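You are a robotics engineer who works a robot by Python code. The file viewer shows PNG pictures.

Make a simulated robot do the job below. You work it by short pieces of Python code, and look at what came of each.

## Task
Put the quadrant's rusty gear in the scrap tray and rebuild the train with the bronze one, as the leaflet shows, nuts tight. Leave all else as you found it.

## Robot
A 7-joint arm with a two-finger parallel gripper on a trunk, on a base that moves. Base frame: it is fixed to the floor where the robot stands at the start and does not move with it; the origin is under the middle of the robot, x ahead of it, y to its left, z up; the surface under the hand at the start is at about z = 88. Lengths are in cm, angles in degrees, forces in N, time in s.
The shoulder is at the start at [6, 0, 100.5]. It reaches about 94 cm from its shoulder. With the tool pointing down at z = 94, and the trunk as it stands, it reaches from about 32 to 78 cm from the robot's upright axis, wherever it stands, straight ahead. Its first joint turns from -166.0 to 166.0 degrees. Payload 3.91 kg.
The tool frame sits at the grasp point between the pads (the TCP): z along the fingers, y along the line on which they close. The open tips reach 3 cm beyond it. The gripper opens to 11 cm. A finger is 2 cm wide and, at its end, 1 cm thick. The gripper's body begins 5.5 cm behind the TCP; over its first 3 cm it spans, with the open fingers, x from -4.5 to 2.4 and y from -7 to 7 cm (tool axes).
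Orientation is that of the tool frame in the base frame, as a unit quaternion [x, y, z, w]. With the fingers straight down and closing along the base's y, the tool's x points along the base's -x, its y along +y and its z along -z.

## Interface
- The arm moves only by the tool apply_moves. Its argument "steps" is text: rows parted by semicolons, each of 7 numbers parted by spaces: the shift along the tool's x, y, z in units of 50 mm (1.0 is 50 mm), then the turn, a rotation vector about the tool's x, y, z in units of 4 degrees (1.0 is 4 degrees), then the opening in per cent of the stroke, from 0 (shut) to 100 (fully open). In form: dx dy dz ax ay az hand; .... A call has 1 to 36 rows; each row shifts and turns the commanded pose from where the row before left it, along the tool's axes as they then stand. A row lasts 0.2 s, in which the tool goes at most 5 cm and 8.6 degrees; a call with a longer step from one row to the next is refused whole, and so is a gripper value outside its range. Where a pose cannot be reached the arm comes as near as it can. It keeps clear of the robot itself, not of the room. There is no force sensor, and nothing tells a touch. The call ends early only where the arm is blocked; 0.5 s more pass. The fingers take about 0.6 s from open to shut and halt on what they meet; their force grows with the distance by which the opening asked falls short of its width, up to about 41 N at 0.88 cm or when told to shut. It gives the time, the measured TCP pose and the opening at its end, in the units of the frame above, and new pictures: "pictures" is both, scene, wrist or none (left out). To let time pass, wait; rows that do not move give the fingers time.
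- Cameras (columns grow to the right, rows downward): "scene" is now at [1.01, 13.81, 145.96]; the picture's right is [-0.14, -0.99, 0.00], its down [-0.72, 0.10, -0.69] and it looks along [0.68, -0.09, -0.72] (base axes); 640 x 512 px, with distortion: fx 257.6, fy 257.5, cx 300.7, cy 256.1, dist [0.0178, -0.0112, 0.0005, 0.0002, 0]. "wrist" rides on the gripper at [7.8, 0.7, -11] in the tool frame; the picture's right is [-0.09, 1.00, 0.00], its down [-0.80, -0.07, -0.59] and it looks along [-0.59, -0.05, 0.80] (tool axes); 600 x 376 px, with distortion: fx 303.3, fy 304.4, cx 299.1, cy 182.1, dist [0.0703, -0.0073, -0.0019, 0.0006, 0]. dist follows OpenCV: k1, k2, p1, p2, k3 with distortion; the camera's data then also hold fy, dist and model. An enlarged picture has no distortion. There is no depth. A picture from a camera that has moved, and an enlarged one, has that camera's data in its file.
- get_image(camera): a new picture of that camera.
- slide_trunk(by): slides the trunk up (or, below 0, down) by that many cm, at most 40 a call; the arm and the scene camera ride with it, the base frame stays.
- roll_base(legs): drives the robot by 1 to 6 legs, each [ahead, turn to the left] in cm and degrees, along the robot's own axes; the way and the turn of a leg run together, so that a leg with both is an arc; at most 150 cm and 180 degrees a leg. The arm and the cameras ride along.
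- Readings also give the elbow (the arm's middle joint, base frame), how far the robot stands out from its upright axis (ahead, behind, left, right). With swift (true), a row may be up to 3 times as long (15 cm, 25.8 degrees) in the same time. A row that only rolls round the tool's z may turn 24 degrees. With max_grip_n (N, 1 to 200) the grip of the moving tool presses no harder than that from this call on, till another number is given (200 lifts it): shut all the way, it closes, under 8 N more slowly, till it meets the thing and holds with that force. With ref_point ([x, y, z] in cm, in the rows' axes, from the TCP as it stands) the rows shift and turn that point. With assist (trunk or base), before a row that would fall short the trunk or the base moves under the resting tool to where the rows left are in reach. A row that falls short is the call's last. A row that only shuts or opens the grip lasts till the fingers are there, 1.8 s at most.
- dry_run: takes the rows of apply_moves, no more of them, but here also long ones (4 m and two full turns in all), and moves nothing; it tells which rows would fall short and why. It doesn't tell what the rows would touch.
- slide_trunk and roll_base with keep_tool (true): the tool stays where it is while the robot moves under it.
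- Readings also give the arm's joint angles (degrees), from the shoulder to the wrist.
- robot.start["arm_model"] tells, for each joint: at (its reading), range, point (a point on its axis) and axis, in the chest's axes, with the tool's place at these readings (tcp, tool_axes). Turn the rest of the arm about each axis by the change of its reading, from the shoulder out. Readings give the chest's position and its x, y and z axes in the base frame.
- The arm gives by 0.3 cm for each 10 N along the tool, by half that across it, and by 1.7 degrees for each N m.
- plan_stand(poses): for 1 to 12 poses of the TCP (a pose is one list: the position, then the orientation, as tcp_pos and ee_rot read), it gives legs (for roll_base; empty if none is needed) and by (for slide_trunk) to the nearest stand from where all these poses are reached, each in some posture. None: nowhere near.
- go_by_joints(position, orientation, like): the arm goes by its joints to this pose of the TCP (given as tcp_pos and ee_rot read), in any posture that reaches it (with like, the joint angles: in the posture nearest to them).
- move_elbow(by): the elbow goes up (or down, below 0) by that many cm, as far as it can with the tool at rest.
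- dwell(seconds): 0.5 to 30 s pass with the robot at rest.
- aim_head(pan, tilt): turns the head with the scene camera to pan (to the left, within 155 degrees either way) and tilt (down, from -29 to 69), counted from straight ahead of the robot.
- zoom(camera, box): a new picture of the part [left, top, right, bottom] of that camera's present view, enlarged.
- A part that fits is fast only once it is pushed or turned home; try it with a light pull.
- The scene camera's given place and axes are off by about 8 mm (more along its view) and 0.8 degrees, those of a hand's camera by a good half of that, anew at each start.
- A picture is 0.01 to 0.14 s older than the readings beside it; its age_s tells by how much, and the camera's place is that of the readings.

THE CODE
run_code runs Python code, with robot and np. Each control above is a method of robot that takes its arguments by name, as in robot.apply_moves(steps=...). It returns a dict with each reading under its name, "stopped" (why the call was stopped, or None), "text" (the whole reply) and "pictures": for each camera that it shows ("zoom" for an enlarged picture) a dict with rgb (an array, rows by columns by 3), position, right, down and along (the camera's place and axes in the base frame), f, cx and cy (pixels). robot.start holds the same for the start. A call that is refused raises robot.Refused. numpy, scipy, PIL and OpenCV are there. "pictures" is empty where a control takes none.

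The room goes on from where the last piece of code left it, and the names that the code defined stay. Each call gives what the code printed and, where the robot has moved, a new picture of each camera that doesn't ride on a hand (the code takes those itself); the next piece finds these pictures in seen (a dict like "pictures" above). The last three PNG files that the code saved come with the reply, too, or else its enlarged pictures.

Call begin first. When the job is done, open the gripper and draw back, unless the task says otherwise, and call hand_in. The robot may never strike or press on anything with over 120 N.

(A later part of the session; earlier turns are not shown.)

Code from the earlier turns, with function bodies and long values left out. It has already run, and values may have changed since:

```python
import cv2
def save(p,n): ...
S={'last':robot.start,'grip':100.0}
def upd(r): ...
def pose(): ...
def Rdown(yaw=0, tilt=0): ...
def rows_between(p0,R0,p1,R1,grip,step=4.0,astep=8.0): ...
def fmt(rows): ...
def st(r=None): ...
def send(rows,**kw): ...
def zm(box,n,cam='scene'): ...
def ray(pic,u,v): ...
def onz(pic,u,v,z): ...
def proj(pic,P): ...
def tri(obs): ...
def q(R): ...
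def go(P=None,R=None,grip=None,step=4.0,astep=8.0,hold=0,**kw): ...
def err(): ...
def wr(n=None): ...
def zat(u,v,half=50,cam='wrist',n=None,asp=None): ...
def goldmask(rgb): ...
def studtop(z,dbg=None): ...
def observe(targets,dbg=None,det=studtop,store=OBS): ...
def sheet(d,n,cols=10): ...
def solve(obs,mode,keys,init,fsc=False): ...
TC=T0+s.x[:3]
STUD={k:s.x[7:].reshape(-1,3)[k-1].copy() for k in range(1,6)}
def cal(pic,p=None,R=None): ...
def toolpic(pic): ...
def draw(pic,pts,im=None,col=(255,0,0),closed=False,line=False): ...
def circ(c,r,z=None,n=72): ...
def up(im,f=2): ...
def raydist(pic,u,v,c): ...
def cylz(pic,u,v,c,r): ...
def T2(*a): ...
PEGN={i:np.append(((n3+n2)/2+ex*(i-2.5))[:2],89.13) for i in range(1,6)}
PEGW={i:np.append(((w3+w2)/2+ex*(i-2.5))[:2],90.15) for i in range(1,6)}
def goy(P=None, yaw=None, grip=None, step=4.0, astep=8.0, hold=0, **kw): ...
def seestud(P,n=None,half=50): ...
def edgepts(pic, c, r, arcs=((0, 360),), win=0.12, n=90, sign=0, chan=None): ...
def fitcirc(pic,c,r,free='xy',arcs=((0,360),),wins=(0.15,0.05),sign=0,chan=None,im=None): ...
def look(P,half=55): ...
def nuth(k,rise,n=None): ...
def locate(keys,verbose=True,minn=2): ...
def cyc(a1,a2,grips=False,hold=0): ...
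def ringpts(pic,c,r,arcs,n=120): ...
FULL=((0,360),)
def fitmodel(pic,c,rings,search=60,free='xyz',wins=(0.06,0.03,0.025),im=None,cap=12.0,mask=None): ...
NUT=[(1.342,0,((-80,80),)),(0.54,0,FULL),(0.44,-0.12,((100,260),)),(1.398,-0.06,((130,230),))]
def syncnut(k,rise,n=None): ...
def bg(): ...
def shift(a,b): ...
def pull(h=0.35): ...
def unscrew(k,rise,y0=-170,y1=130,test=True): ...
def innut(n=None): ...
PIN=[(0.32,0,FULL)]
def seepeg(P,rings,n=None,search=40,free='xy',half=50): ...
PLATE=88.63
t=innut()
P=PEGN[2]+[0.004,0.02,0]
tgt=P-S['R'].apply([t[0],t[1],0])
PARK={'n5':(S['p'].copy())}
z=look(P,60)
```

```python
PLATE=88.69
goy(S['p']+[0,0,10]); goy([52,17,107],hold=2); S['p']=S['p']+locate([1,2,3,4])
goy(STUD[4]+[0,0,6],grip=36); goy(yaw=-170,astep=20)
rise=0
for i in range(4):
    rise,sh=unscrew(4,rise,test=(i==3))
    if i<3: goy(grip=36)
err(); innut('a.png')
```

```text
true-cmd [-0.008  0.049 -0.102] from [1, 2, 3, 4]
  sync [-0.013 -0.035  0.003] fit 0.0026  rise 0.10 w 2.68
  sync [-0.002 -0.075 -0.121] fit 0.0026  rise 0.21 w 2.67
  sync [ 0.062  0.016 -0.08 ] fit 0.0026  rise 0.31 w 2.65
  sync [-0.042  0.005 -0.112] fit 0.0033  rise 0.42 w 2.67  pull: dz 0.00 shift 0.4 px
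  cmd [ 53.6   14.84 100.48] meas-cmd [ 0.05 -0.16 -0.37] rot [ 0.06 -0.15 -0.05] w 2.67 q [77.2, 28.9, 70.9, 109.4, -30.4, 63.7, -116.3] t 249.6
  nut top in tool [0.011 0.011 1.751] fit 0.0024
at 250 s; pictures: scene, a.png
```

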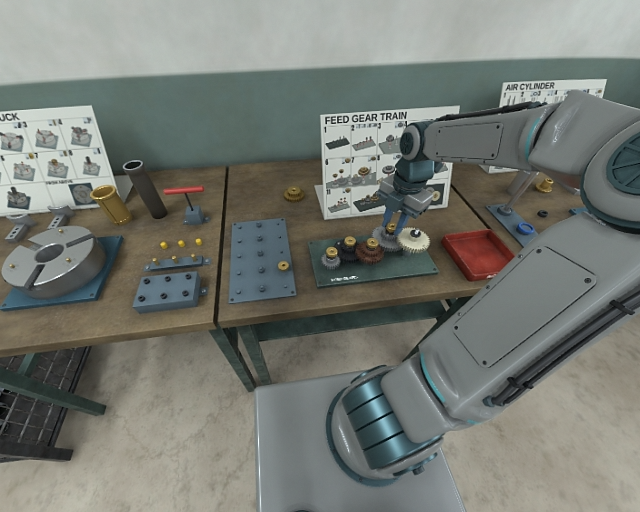

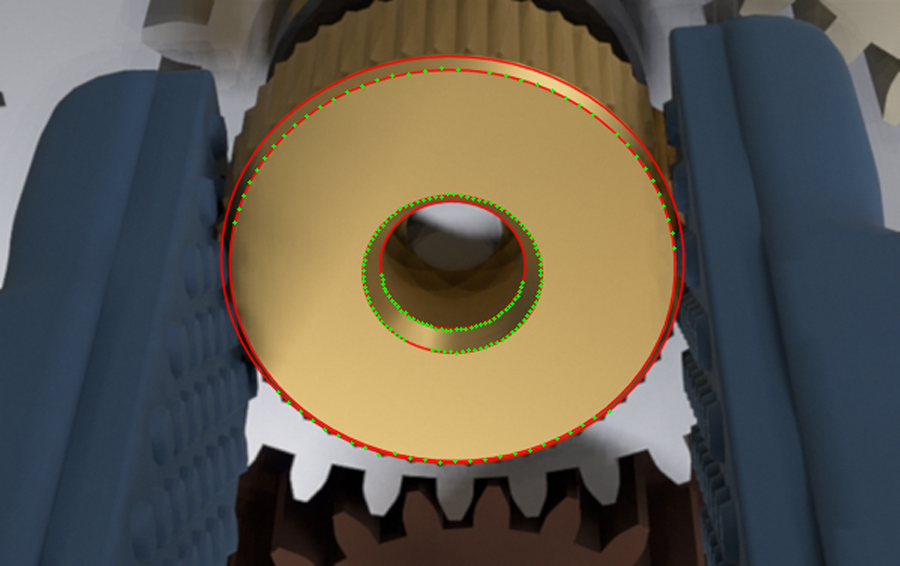

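```python
goy(S['p']-[0,0,0.35],hold=1); goy(grip=36)
rise,sh=unscrew(4,rise); err(); print(S['last']['elbow'])
if sh<2:
    goy(S['p']-[0,0,0.35],hold=1); goy(grip=36)
    rise,sh=unscrew(4,rise); err()
innut('a.png')
```

```text
sync [ 0.064  0.032 -0.076] fit 0.0025  rise 0.52 w 2.67  pull: dz 0.07 shift 2.5 px
  cmd [ 53.6   14.84 100.58] meas-cmd [-0.01 -0.01 -0.21] rot [ 0.21 -0.1   0.35] w 2.67 q [76.8, 27.8, 69.8, 109.3, -29.0, 63.5, -117.9] t 261.6
[21.1, 9.07, 133.61]
  nut top in tool [0.066 0.011 1.781] fit 0.0026
at 262 s; pictures: scene, a.png
```

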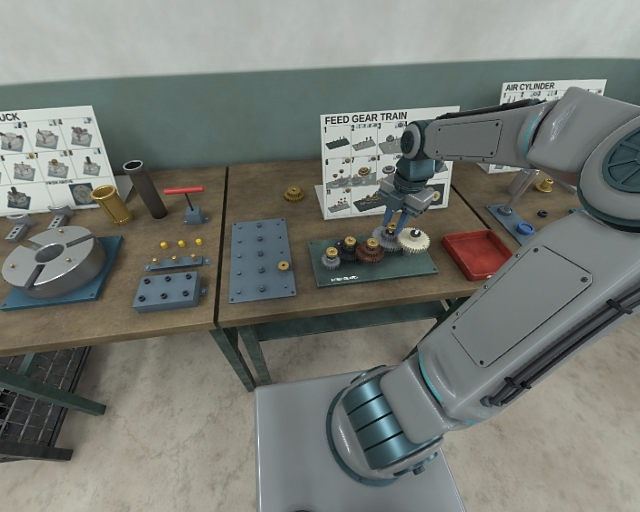

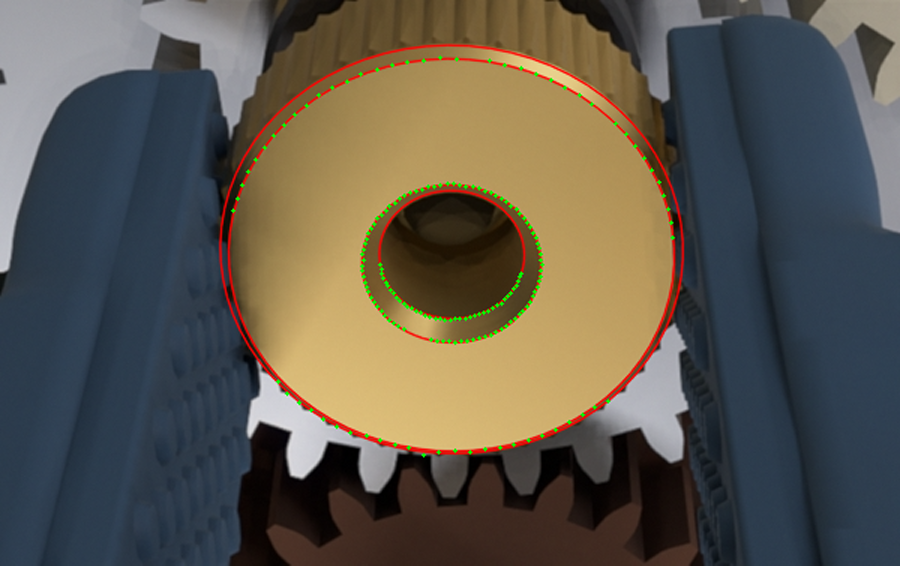

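```python
sh=pull(0.3); err(); innut()
if sh>2:
    goy(S['p']+[0,0,3],step=0.5,hold=1); err(); innut()
wr('a.png');
```

```text
pull: dz 0.37 shift 4.4 px  cmd [ 53.6   14.84 100.88] meas-cmd [-0.09 -0.08 -0.14] rot [ 0.21 -0.1   0.05] w 2.67 q [77.0, 27.5, 70.0, 109.0, -28.7, 63.9, -117.9] t 262.3
  nut top in tool [0.062 0.011 1.789] fit 0.0025
  cmd [ 53.6   14.84 103.88] meas-cmd [-0.08 -0.13 -0.1 ] rot [ 0.21 -0.1  -0.05] w 2.67 q [78.9, 25.3, 72.3, 106.1, -26.0, 67.8, -120.1] t 264.0
  nut top in tool [0.055 0.011 1.805] fit 0.0025
at 264 s; pictures: scene, a.png
```

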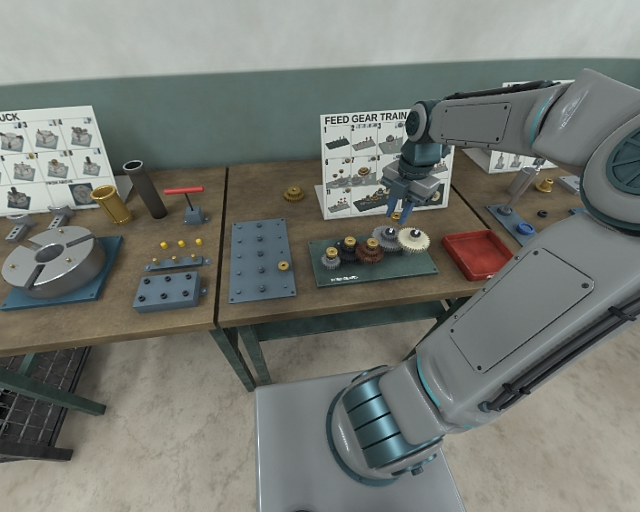

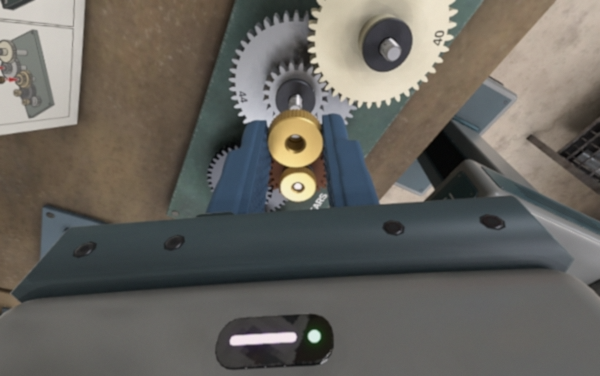

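```python
goy(S['p']+[0,0,4]); goy(yaw=8,astep=15); print(S['last']['elbow'])
r=upd(robot.move_elbow(by=5)); print(r['text']); err()
def parknut(i,name):
    goy([S['p'][0],40,108]); goy(PEGN[i]+[0,0,8],hold=2); err()
    P=seepeg(PEGN[i],PIN,'b.png'); P=0.7*P+0.3*PEGN[i]
    t=innut(); tgt=P-S['R'].apply([t[0],t[1],0]); tgt[2]=PLATE+t[2]+1.6
    assert np.linalg.norm(P-PEGN[i])<0.2
    goy(tgt+[0,0,1.2],step=1.5,hold=1)
    goy(tgt,step=0.3,hold=1); err(); innut()
    goy(grip=30); goy(grip=38,hold=1); innut()
    goy(S['p']+[0,0,5],step=1.5); 
    z=look(P,60); save(z,'a.png'); x=fitmodel(z,np.append(P[:2],PLATE+1.6),NUT); print(x); PARK[name]=x[0]
PARK['n5']=np.array([47.144,43.464,90.285])
parknut(3,'n4')
```

```text
[19.62, 18.14, 136.68]
time: 267.3
tcp_pos: [53.56, 14.64, 107.76]
ee_rot: [-0.069, 0.998, 0.0, 0.0]
gripper_width: 2.67
joint angles: [63.5, 13.3, 48.2, 101.5, -10.4, 69.8, -12.4]
elbow: [19.6, 17.99, 136.59]
out of reach, approached as far as the arm can: row 1
trunk travel left (down, up): [-45.0, 16.0]
robot x, y, heading: [5.12, 24.74, 7.9]
stands out: [51.3, 25.7, 25.8, 25.8]
chest position: [4.88, 24.83, 100.42]
chest axes: [[0.9904, 0.1384, -0.0001], [-0.1384, 0.9904, 0.0001], [0.0001, -0.0001, 1.0]]
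head pan, tilt: [-7.9, 50.1]
  cmd [ 53.6   14.84 107.88] meas-cmd [-0.04 -0.2  -0.12] rot [ 0.    0.   -0.09] w 2.67 q [63.5, 13.3, 48.2, 101.5, -10.4, 69.8, -12.4] t 267.3
  cmd [53.04 44.25 97.13] meas-cmd [-0.04  0.   -0.18] rot [0.   0.   0.02] w 2.67 q [24.1, 25.9, 50.5, 108.1, -23.7, 57.0, 36.8] t 270.3
  seen-expected [0.111 0.057 0.   ] fit 0.0137 [0.0122]
  nut top in tool [0.072 0.013 1.766] fit 0.0025
  cmd [53.19 44.29 92.06] meas-cmd [ 0.02 -0.21 -0.08] rot [0.11 0.01 0.02] w 2.67 q [21.6, 30.6, 47.6, 111.0, -28.9, 51.0, 40.8] t 272.3
  nut top in tool [0.06  0.011 1.79 ] fit 0.0024
  nut top in tool [ 0.083 -0.     1.74 ] fit 0.0017
(array([53.07483286, 44.18317433, 90.25848563]), 0.0024180650724406894, [-0.0001, 0.0008, 0.0017, -0.0183])
at 275 s; pictures: scene, b.png, a.png
```

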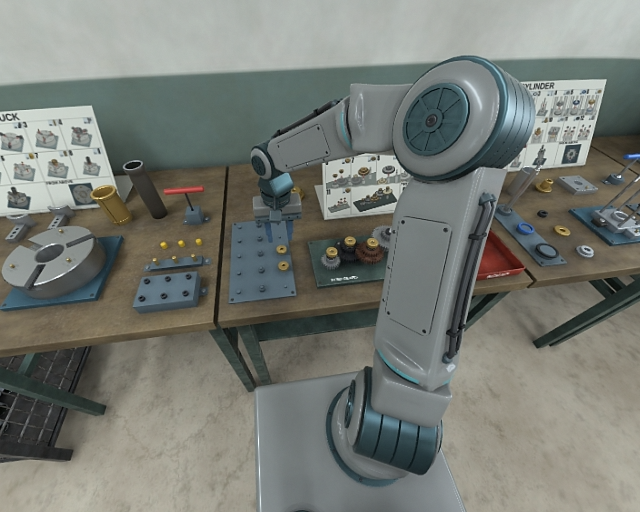

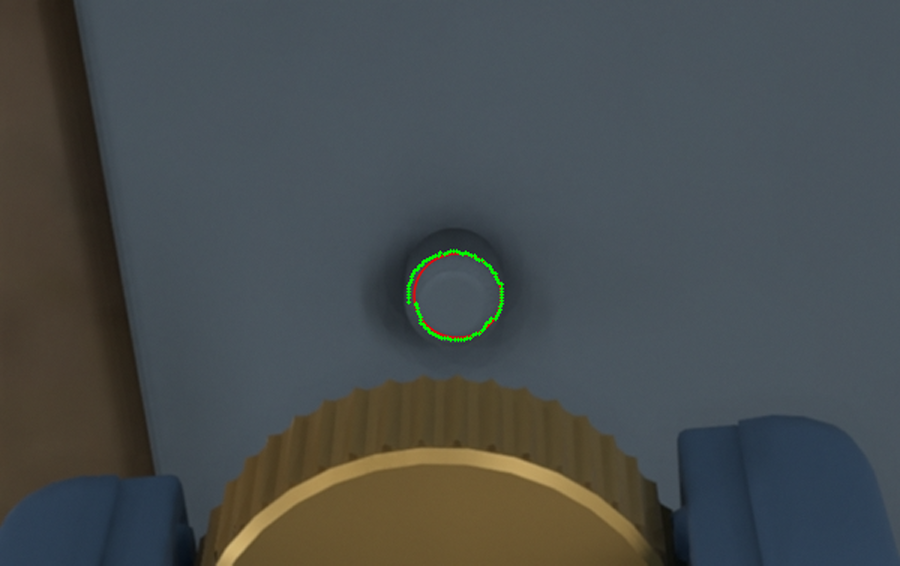

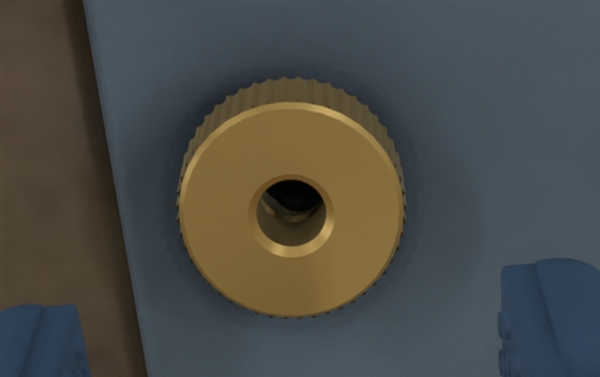

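```python
goy(S['p']+[0,0,10]); goy([52,22,107],hold=2); S['p']=S['p']+locate([1,2,3])
goy(STUD[3]+[0,0,7],grip=36); goy(yaw=-170,astep=20)
rise=0
for i in range(5):
    rise,sh=unscrew(3,rise,test=(i==4))
    if i<4: goy(grip=36)
err(); innut('a.png')
```

```text
true-cmd [-0.057 -0.02  -0.118] from [1, 2, 3]
  sync [0.071 0.062 0.036] fit 0.0024  rise 0.10 w 2.68
  sync [ 0.006  0.034 -0.059] fit 0.0026  rise 0.21 w 2.66
  sync [-0.001  0.007 -0.181] fit 0.0025  rise 0.31 w 2.68
  sync [-0.015 -0.01  -0.137] fit 0.0025  rise 0.42 w 2.66
  sync [-0.031  0.034 -0.013] fit 0.0029  rise 0.52 w 2.65  pull: dz 0.37 shift 3.4 px
  cmd [49.63 20.36 99.16] meas-cmd [-0.03 -0.14 -0.14] rot [0.3  0.11 0.05] w 2.65 q [83.6, 37.2, 89.2, 119.2, -40.8, 66.6, -97.8] t 332.5
  nut top in tool [1.00e-03 1.20e-02 1.66e+00] fit 0.0026
at 333 s; pictures: scene, a.png
```

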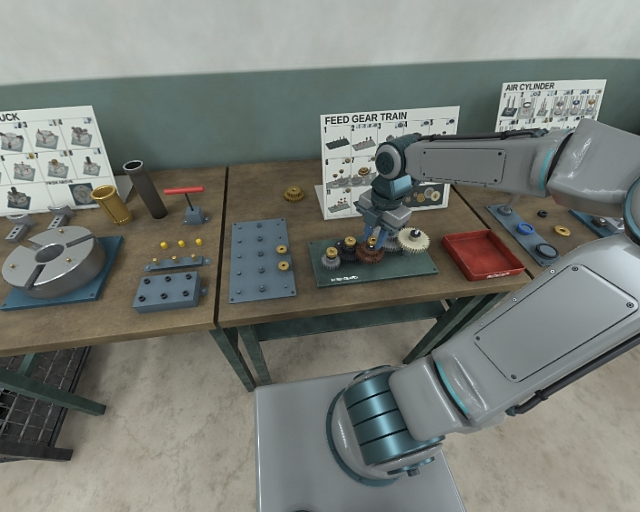

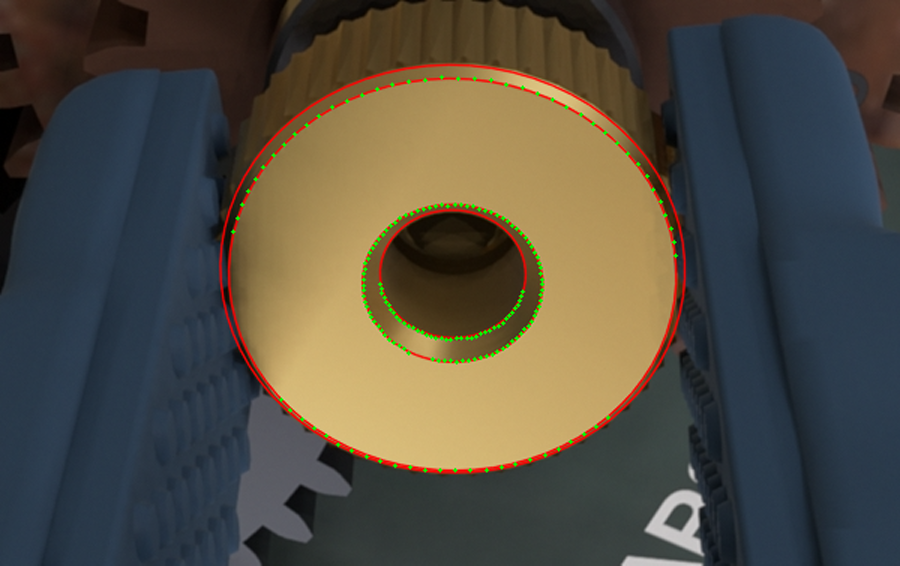

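```python
sh=pull(0.3); print(); assert sh>2
goy(S['p']+[0,0,3],step=0.5,hold=1); innut()
goy(S['p']+[0,0,5]); goy(yaw=8,astep=15); err()
parknut(4,'n3')
```

```text
pull: dz 0.19 shift 4.1 px
  nut top in tool [0.005 0.013 1.651] fit 0.0032
  cmd [ 49.63  20.36 107.46] meas-cmd [-0.1  -0.22 -0.16] rot [-0.12  0.11 -0.32] w 2.65 q [83.4, 7.5, 72.5, 111.0, -7.8, 67.0, -7.7] t 338.3
  cmd [58.96 45.04 97.13] meas-cmd [ 0.24 -0.27 -0.22] rot [-0.01  0.11 -0.09] w 2.65 q [24.3, 37.3, 55.1, 95.7, -33.3, 65.0, 40.1] t 341.3
  seen-expected [-0.059  0.192  0.   ] fit 0.0131 [0.0086]
  nut top in tool [0.025 0.015 1.611] fit 0.0031
  cmd [58.95 45.16 91.9 ] meas-cmd [ 0.23 -0.13 -0.07] rot [ 0.11  0.01 -0.09] w 2.65 q [22.5, 40.9, 52.2, 99.0, -37.0, 59.0, 43.0] t 343.5
  nut top in tool [0.017 0.014 1.627] fit 0.0025
  nut top in tool [0.026 0.106 1.481] fit 0.0022
(array([58.95199862, 45.12373816, 90.35254188]), 0.00231186930827193, [0.0005, 0.0002, 0.0022, -0.0115])
at 346 s; pictures: scene, b.png, a.png
```

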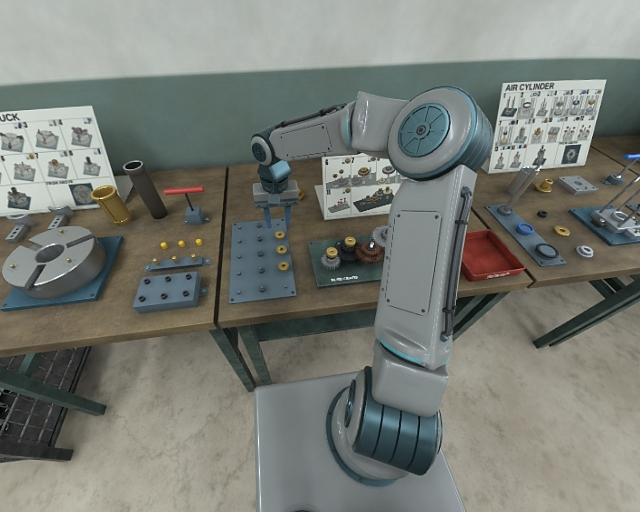

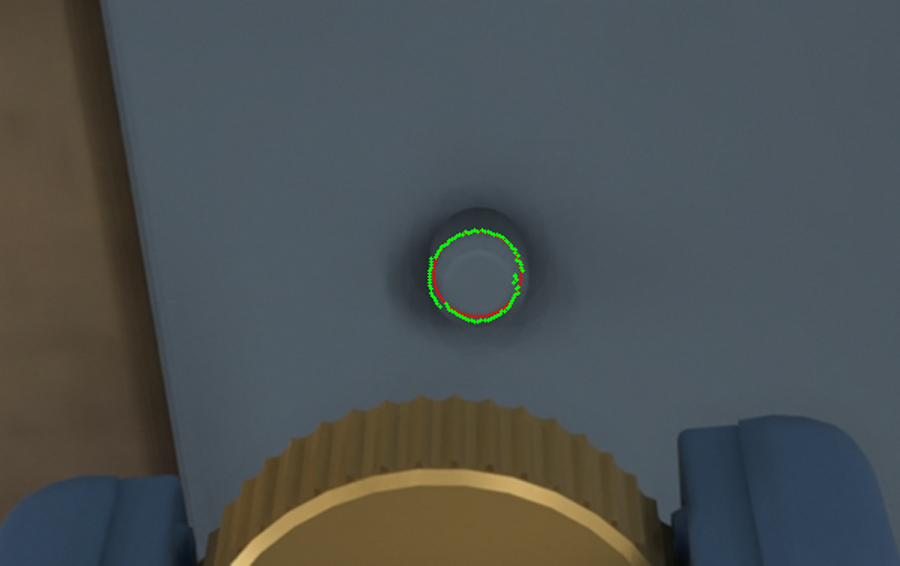

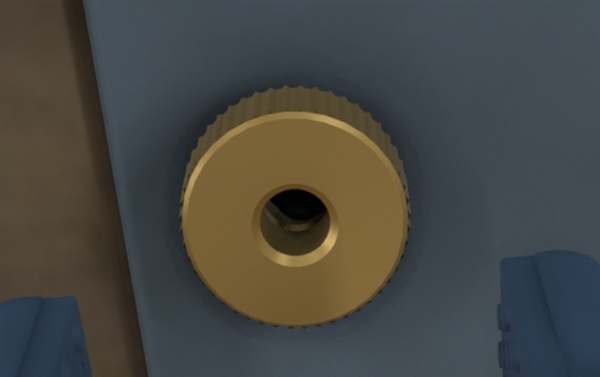

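```python
def home(P=(52,17,108),yaw=8,like=(15,7,-3,106,0,67,-20)):
    goy(P,yaw)
    r=upd(robot.go_by_joints(position=list(map(float,P)),orientation=q(Rdown(yaw)),like=list(like)))
    S['p']=np.array(P,float); goy(hold=2); err()
goy(S['p']+[0,0,14]); goy([52,22,112]); 
home(P=(52,20,112)); goy([52,19,106],hold=2); err()
w=wr('a.png')
z=look(STUD[4]-[0,0,1.4]); up(z['rgb'],1.5).save('b.png')
z=look(STUD[3]-[0,0,1.4]); up(z['rgb'],1.5).save('c.png')
locate([1,2])
```

```text
cmd [ 52.  20. 112.] meas-cmd [-0.02 -0.02 -0.08] rot [ 0.11  0.12 -0.2 ] w 4.14 q [22.4, 4.6, 7.0, 100.7, -0.5, 74.9, -15.2] t 353.2
  cmd [ 52.  19. 106.] meas-cmd [-0.07  0.04 -0.01] rot [ 0.1   0.24 -0.09] w 4.14 q [22.9, 6.9, 6.1, 107.9, -0.8, 65.5, -16.4] t 354.2
  true-cmd [-0.126  0.078  0.122] from [1, 2]
at 354 s; pictures: scene, a.png, b.png, c.png
```

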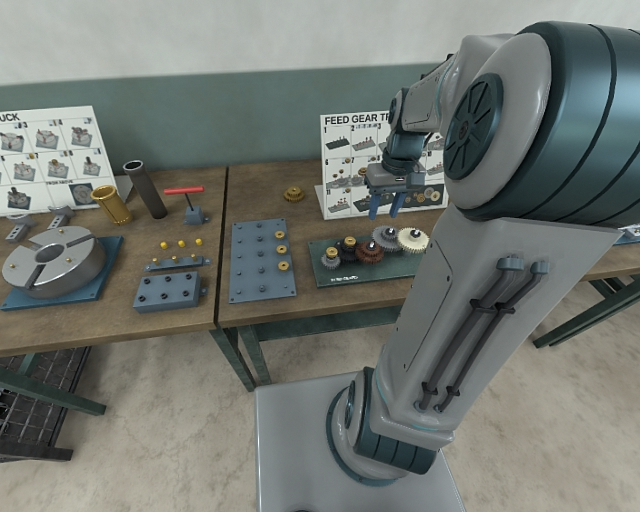

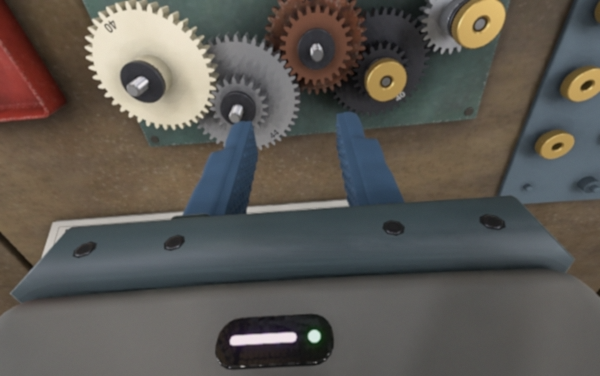

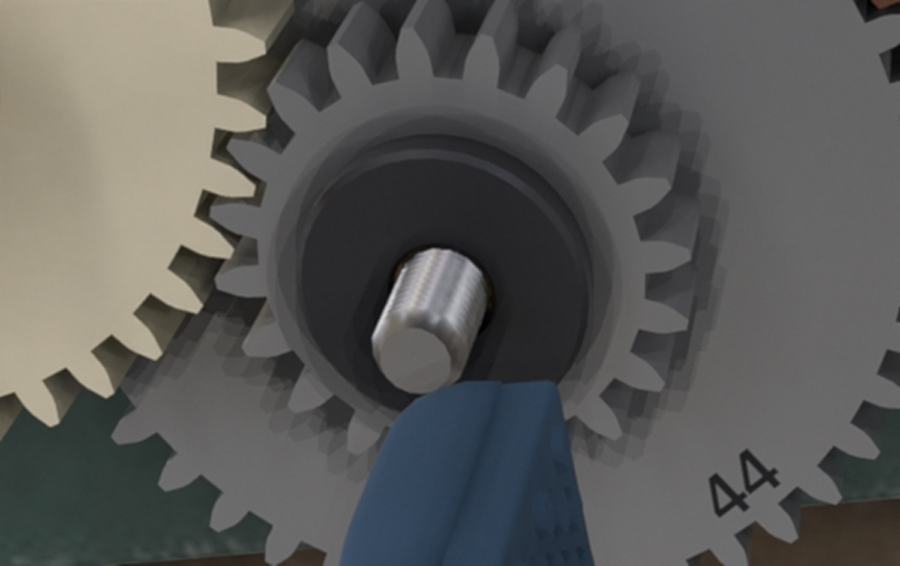

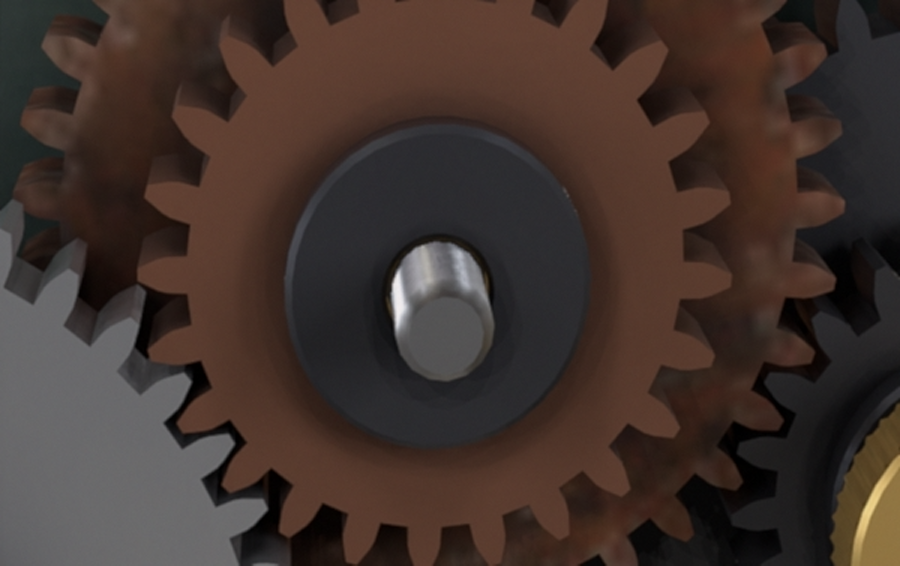

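```python
BARE=[(0.30,0,FULL),(0.40,-0.1,((70,290),))]
STATE={1:'nut',2:'nut',3:'bare',4:'bare',5:'bare'}
def occluded(pic,P,wd):
    # is the world point hidden by a finger or the body?
    o=TC; t=S['R'].inv().apply(P-S['p']); d=t-o
    for zz in np.linspace(-3,3,13):
        p=o+d*(zz-o[2])/d[2]
        if zz<t[2] and abs(p[0])<1.45 and wd/2-0.4<abs(p[1])<wd/2+(1.5 if zz>1 else 2.2): return True
    return False
def locate(keys=(1,2,3,4,5),verbose=True,apply=True,dbg=None,minn=3):
    w=cal(wr()); obs=[]; wd=S['last']['gripper_width']
    for k in keys:
        u,v=proj(w,STUD[k])[0]
        if not(15<u<585 and 12<v<190) or occluded(w,STUD[k],wd): continue
        z=cal(zat(u,v)); im=z['rgb'].copy()
        if STATE[k]=='nut':
            c=studtop(z)
            if c is None or np.linalg.norm(proj(z,STUD[k])[0]-c[0])>90: continue
            c=c[0]
        else:
            x=fitmodel(z,STUD[k],BARE,search=45,free='xy',wins=(0.04,0.025),im=im)
            if x[1]>0.012: print('  poor fit',k,x[1]); continue
            c=proj(z,x[0])[0]
        if dbg is not None: dbg.append(np.pad(im,((70,70),(70,70),(0,0)))[int(c[1]):int(c[1])+140,int(c[0]):int(c[0])+140])
        obs.append((k,z,c))
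    if len(obs)<minn: print('  only',[o[0] for o in obs]); return None
    A=np.zeros((3,3)); b=np.zeros(3); Ms=[]
    for k,z,c in obs:
        o,d=ray(z,*c); M=np.eye(3)-np.outer(d,d); A+=M; b+=M@(STUD[k]-o); Ms.append((M,STUD[k]-o))
    dl=np.linalg.solve(A,b); rs=max(np.linalg.norm(M@(v-dl)) for M,v in Ms)
    if verbose: print('  true-cmd',dl.round(3),'from',[o[0] for o in obs],'worst %.3f'%rs)
    if apply and rs<0.1: S['p']=S['p']+dl
    return dl
goy([53,17,107],grip=100,hold=2)
dbg=[]; locate(dbg=dbg); sheet(dbg,'a.png',5)
def polar(pic,c,z,rs,n=1440):
    a=np.arange(n)*2*np.pi/n
    P=np.stack([c[0]+np.outer(rs,np.cos(a)),c[1]+np.outer(rs,np.sin(a)),np.full((len(rs),n),z)],-1)
    uv=proj(pic,P.reshape(-1,3)).reshape(len(rs),n,2).astype(np.float32)
    return cv2.remap(pic['rgb'],uv[...,0],uv[...,1],cv2.INTER_LINEAR)
def topview(pic,c,z,half=5.0,px=70):
    # as seen from above: robot's ahead (+x) is up, +y is left
    g=np.arange(-half,half,1/px); X=c[0]-g[:,None]+0*g[None]; Y=c[1]-g[None]+0*g[:,None]
    P=np.stack([X,Y,np.full_like(X,z)],-1); uv=proj(pic,P.reshape(-1,3)).reshape(len(g),len(g),2).astype(np.float32)
    return cv2.remap(pic['rgb'],uv[...,0],uv[...,1],cv2.INTER_CUBIC)
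for k in (3,5):
    c=STUD[k]-[0,0,1.4]; z=look(c); im=z['rgb'].copy()
    x=fitmodel(z,c,[(1.24,0,((-80,80),)),(1.3,-0.06,((110,250),)),(0.46,0,((-90,90),))],free='xy',im=im); print(k,(x[0]-c).round(3),x[1:])
    up(im,1.5).save('b.png' if k==3 else 'c.png')
```

```text
true-cmd [-0.095  0.042  0.155] from [2, 3, 4, 5] worst 0.038
3 [ 0.001 -0.006  0.   ] (0.005402615848520753, [-0.0014, -0.0025, -0.0211])
5 [0.042 0.007 0.   ] (0.00507146684327453, [0.001, -0.0001, -0.0224])
at 355 s; pictures: scene, a.png, b.png, c.png
```

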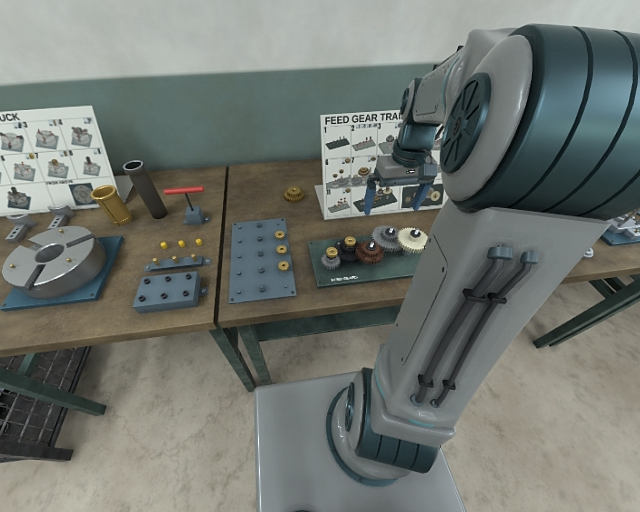

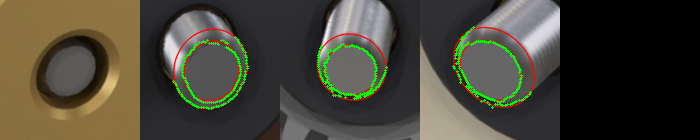

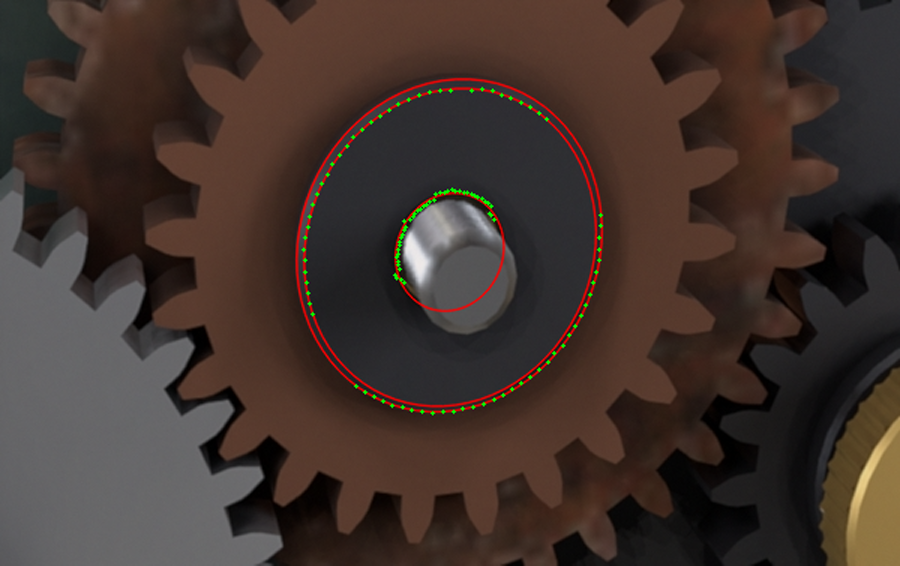

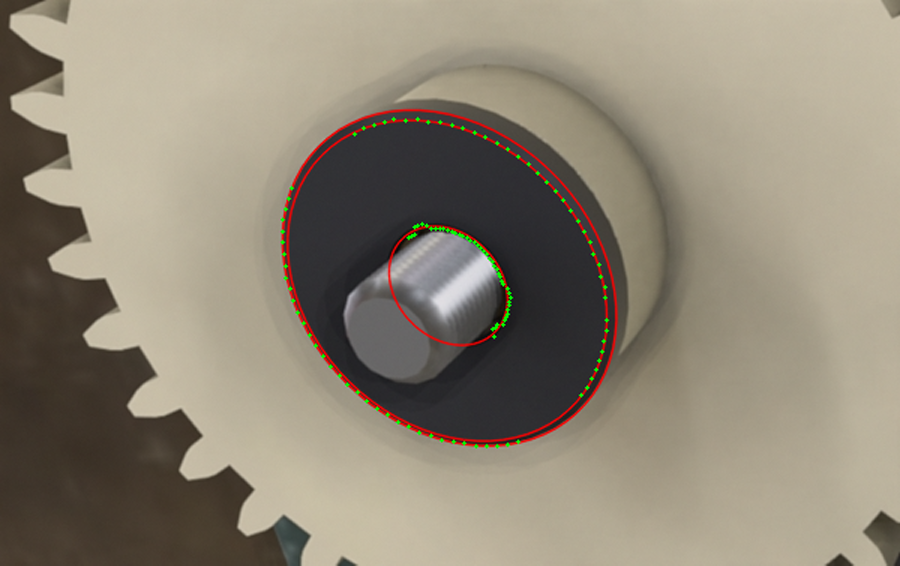

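```python
REF0=cal(zat(330,90,half=200)); REF={k:look(STUD[k]-[0,0,3],90) for k in (2,3,4,5)}
WASH=[(1.24,0,((-80,80),)),(1.3,-0.06,((110,250),)),(0.44,0,((-80,80),))]
def syncto(c,rings,n=None,free='xyz',half=55,search=60,lim=0.5,tol=0.009):
    z=look(c,half); im=z['rgb'].copy(); x=fitmodel(z,c,rings,free=free,im=im,search=search); d=c-x[0]
    if n: up(im,1.5).save(n)
    print('  sync',d.round(3),'fit %.4f'%x[1],x[2])
    assert x[1]<tol and np.linalg.norm(d)<lim
    S['p']=S['p']+d; return d
def intool(zt,rings,n=None,half=55,free='xyz',search=60):
    c=S['p']-[0,0,zt]; z=look(c,half); im=z['rgb'].copy()
    x=fitmodel(z,c,rings,free=free,im=im,search=search)
    if n: up(im,1.5).save(n)
    t=S['R'].inv().apply(x[0]-S['p']); print('  part in tool',t.round(3),'fit %.4f'%x[1],x[2]); return t
k=5; c=STUD[k]-[0,0,1.4]
goy(STUD[k]+[0,0,5],grip=34,hold=1); syncto(c,WASH)
goy(STUD[k]+[0,0,1.6],step=1,hold=1); syncto(c,WASH)
goy(STUD[k]+[0,0,1.15],step=0.3,hold=1); intool(2.55,WASH,'a.png'); err()
z=zat(413,234,half=25,cam='scene'); save(z,'b.png')
```

```text
sync [-0.062  0.016  0.036] fit 0.0039 [0.0034, -0.0005, -0.0184]
  sync [ 0.034 -0.026 -0.169] fit 0.0037 [0.002, -0.0013, -0.0107]
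  part in tool [ 0.053 -0.072  2.609] fit 0.0043 [0.0035, -0.0009, -0.0101]
  cmd [ 51.52   9.2  100.37] meas-cmd [ 0.1  -0.03 -0.07] rot [-0.01  0.11  0.02] w 3.73 q [26.6, 13.4, -3.9, 109.3, 1.0, 57.5, -31.1] t 357.7
at 358 s; pictures: scene, a.png, b.png
```

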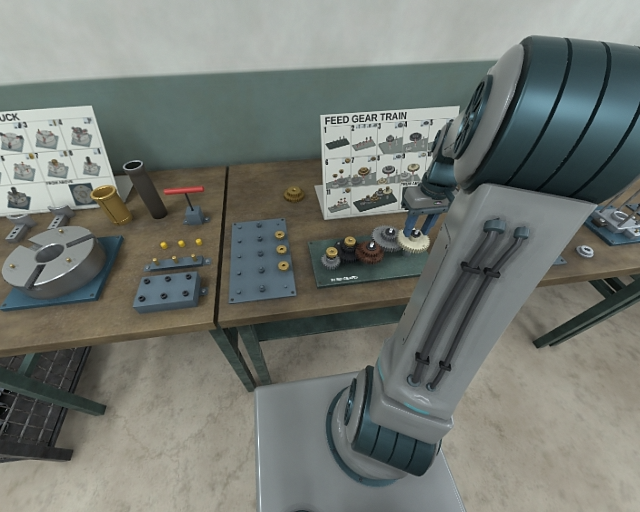

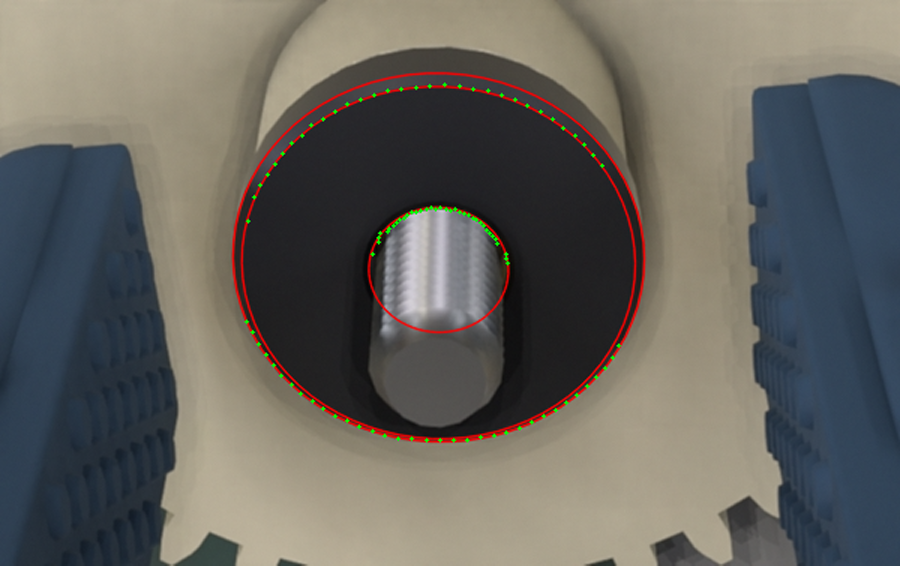

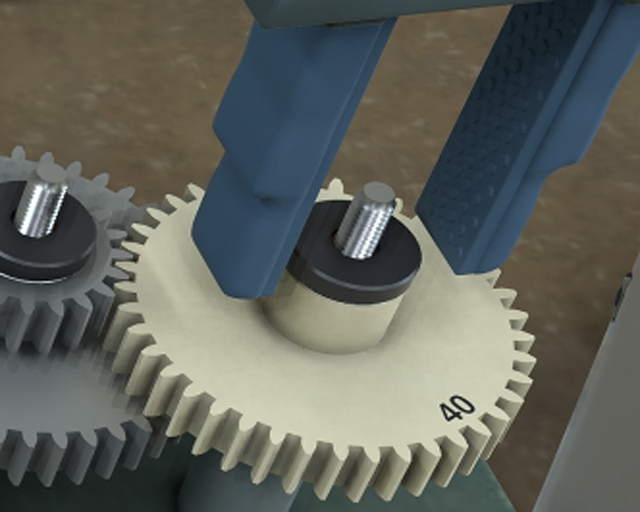

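```python
def servo(zt,rings,tol=0.04,ztol=0.05,n=None,it=4,half=55,goal=(0,0),free='xyz',gain=0.8):
    for i in range(it):
        t=intool(zt,rings,n,half,free); e=t-[goal[0],goal[1],zt]
        assert np.linalg.norm(e)<0.6
        if np.abs(e[:2]).max()<tol and abs(e[2])<ztol: return t
        if i==it-1: return t
        p=S['p'].copy(); goy(p+gain*S['R'].apply(e),hold=2); S['p']=p
servo(2.56,WASH)
goy(grip=0,hold=1,max_grip_n=20); err(); intool(2.56,WASH,'a.png')
goy(S['p']+[0,0,0.6],step=0.2,hold=1); err(); intool(2.56,WASH)
z=zat(413,234,half=25,cam='scene'); save(z,'b.png')
```

```text
part in tool [ 0.055 -0.072  2.605] fit 0.0033 [0.0031, -0.0017, -0.011]
  part in tool [0.045 0.025 2.585] fit 0.0042 [0.0041, -0.0015, -0.0101]
  part in tool [-0.049  0.014  2.574] fit 0.0035 [0.0022, -0.0007, -0.0093]
  part in tool [-0.048  0.01   2.575] fit 0.0041 [0.0031, -0.0012, -0.01]
  cmd [ 51.52   9.2  100.37] meas-cmd [ 0.1  -0.06 -0.13] rot [-0.01  0.11  0.02] w 2.48 q [26.7, 13.4, -3.9, 109.4, 1.0, 57.4, -31.2] t 360.9
  part in tool [-0.037  0.013  2.517] fit 0.0034 [0.001, -0.0007, -0.0037]
  cmd [ 51.52   9.2  100.97] meas-cmd [ 0.   -0.12 -0.16] rot [-0.01  0.11  0.02] w 2.5 q [26.7, 13.0, -3.9, 109.0, 1.0, 58.3, -31.2] t 361.8
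  part in tool [-0.033  0.015  2.511] fit 0.0031 [0.0004, 0.0, -0.0035]
at 362 s; pictures: scene, a.png, b.png
```

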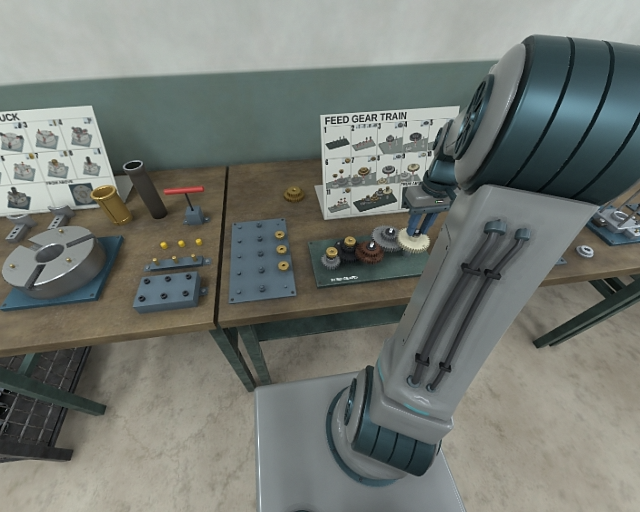

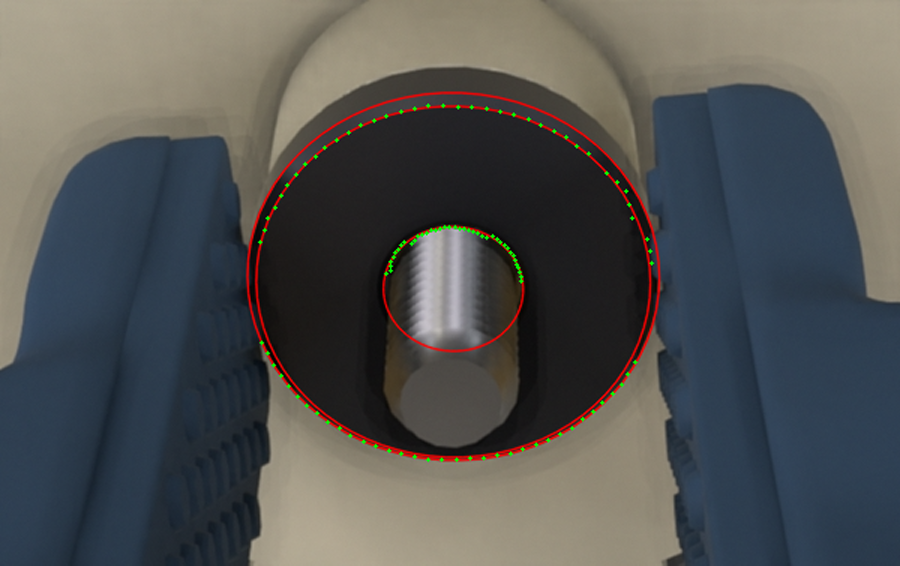

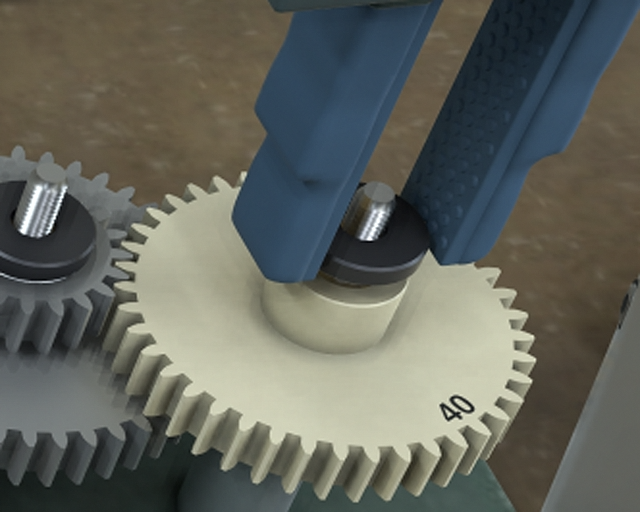

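```python
goy(S['p']+[0,0,2],step=0.3,hold=1); intool(2.53,WASH)
goy(S['p']+[0,0,4]); goy([48,44,107]); goy(PEGW[2]+[0,0,7.5],hold=2); err()
WASHH=[(1.24,0,((-80,80),)),(1.3,-0.06,((110,250),)),(0.44,0,FULL)]
t=intool(2.53,WASHH,'b.png')
WPEG=[(0.34,-0.04,FULL),(0.77,-0.55,FULL)]
P=seepeg(PEGW[2],WPEG,'a.png')
for nme in ('n5','n4'):
    z=look(PARK[nme]); x=fitmodel(z,PARK[nme],NUT); print(nme,(x[0]-PARK[nme]).round(3),x[0].round(3),x[1])
wr('c.png');
```

```text
part in tool [-0.036  0.013  2.522] fit 0.0035 [-0.0017, 0.0007, 0.0067]
  cmd [46.33 49.39 97.65] meas-cmd [-0.1  -0.05  0.  ] rot [-0.01  0.11  0.15] w 2.5 q [-9.1, 14.2, 19.2, 114.2, -5.9, 52.5, 31.2] t 367.9
  part in tool [-0.035  0.013  2.519] fit 0.0074 [-0.0036, 0.0058, -0.0075]
  seen-expected [0.067 0.027 0.   ] fit 0.0155 [0.0022, 0.0157]
n5 [ 0.056 -0.099 -0.028] [47.2   43.365 90.257] 0.0025340303503017525
n4 [-0.677 -0.703 -0.087] [52.398 43.481 90.171] 0.013194108509886782
at 368 s; pictures: scene, b.png, a.png, c.png
```

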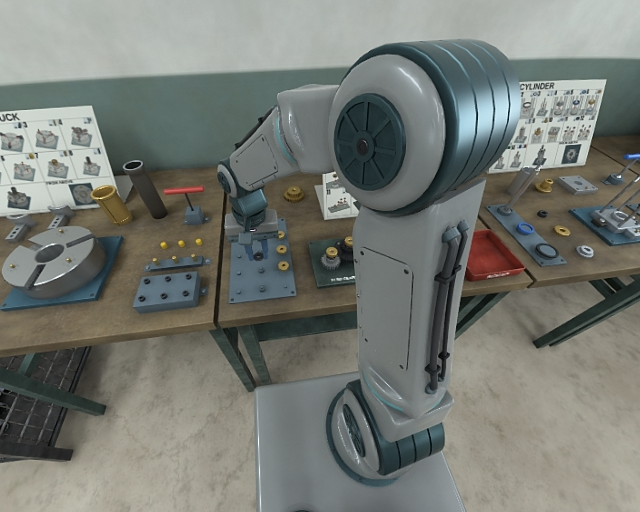

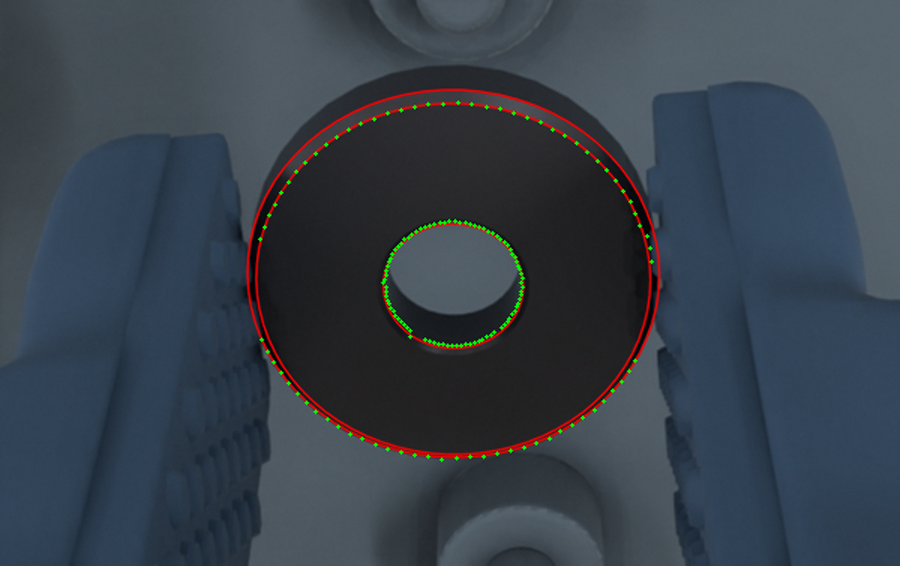

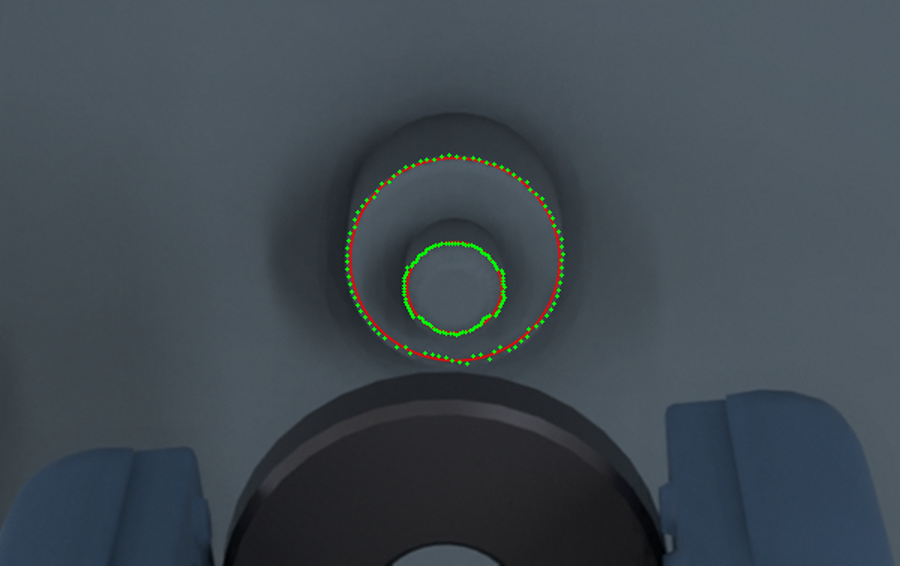

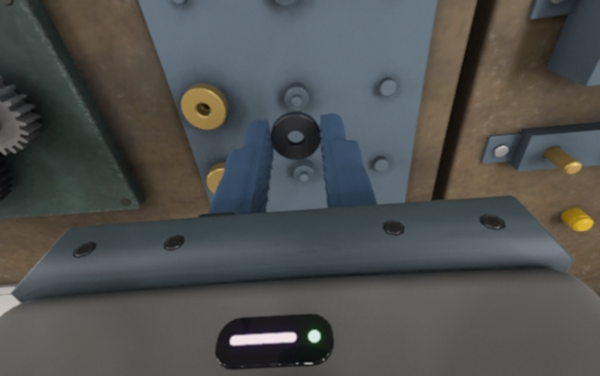

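```python
WPEG=[(0.35,-0.04,FULL),(0.79,-0.55,FULL)]
PED=89.63
tgt=P-S['R'].apply([t[0],t[1],0]); tgt[2]=PED+t[2]+0.5
goy(tgt+[0,0,0.8],step=1.0,hold=2); err()
z=look(S['p']-[0,0,2.6]); im=z['rgb'].copy(); draw(z,circ(P,0.28),im,line=True); up(im,1.5).save('a.png')
goy(tgt+[0,0,0.05],step=0.2,hold=2); err(); intool(2.53,WASH,'b.png')
```

```text
cmd [46.36 49.4  93.45] meas-cmd [ 0.02 -0.15 -0.02] rot [-0.01  0.11  0.02] w 2.5 q [-10.0, 18.1, 18.3, 117.0, -7.8, 46.0, 32.8] t 369.4
  cmd [46.36 49.4  92.7 ] meas-cmd [ 0.03 -0.03 -0.04] rot [0.11 0.12 0.15] w 2.5 q [-10.2, 18.9, 18.1, 117.4, -8.1, 44.9, 33.0] t 370.7
  part in tool [-0.034  0.013  2.502] fit 0.0033 [-0.0, -0.0, -0.0025]
at 371 s; pictures: scene, a.png, b.png
```

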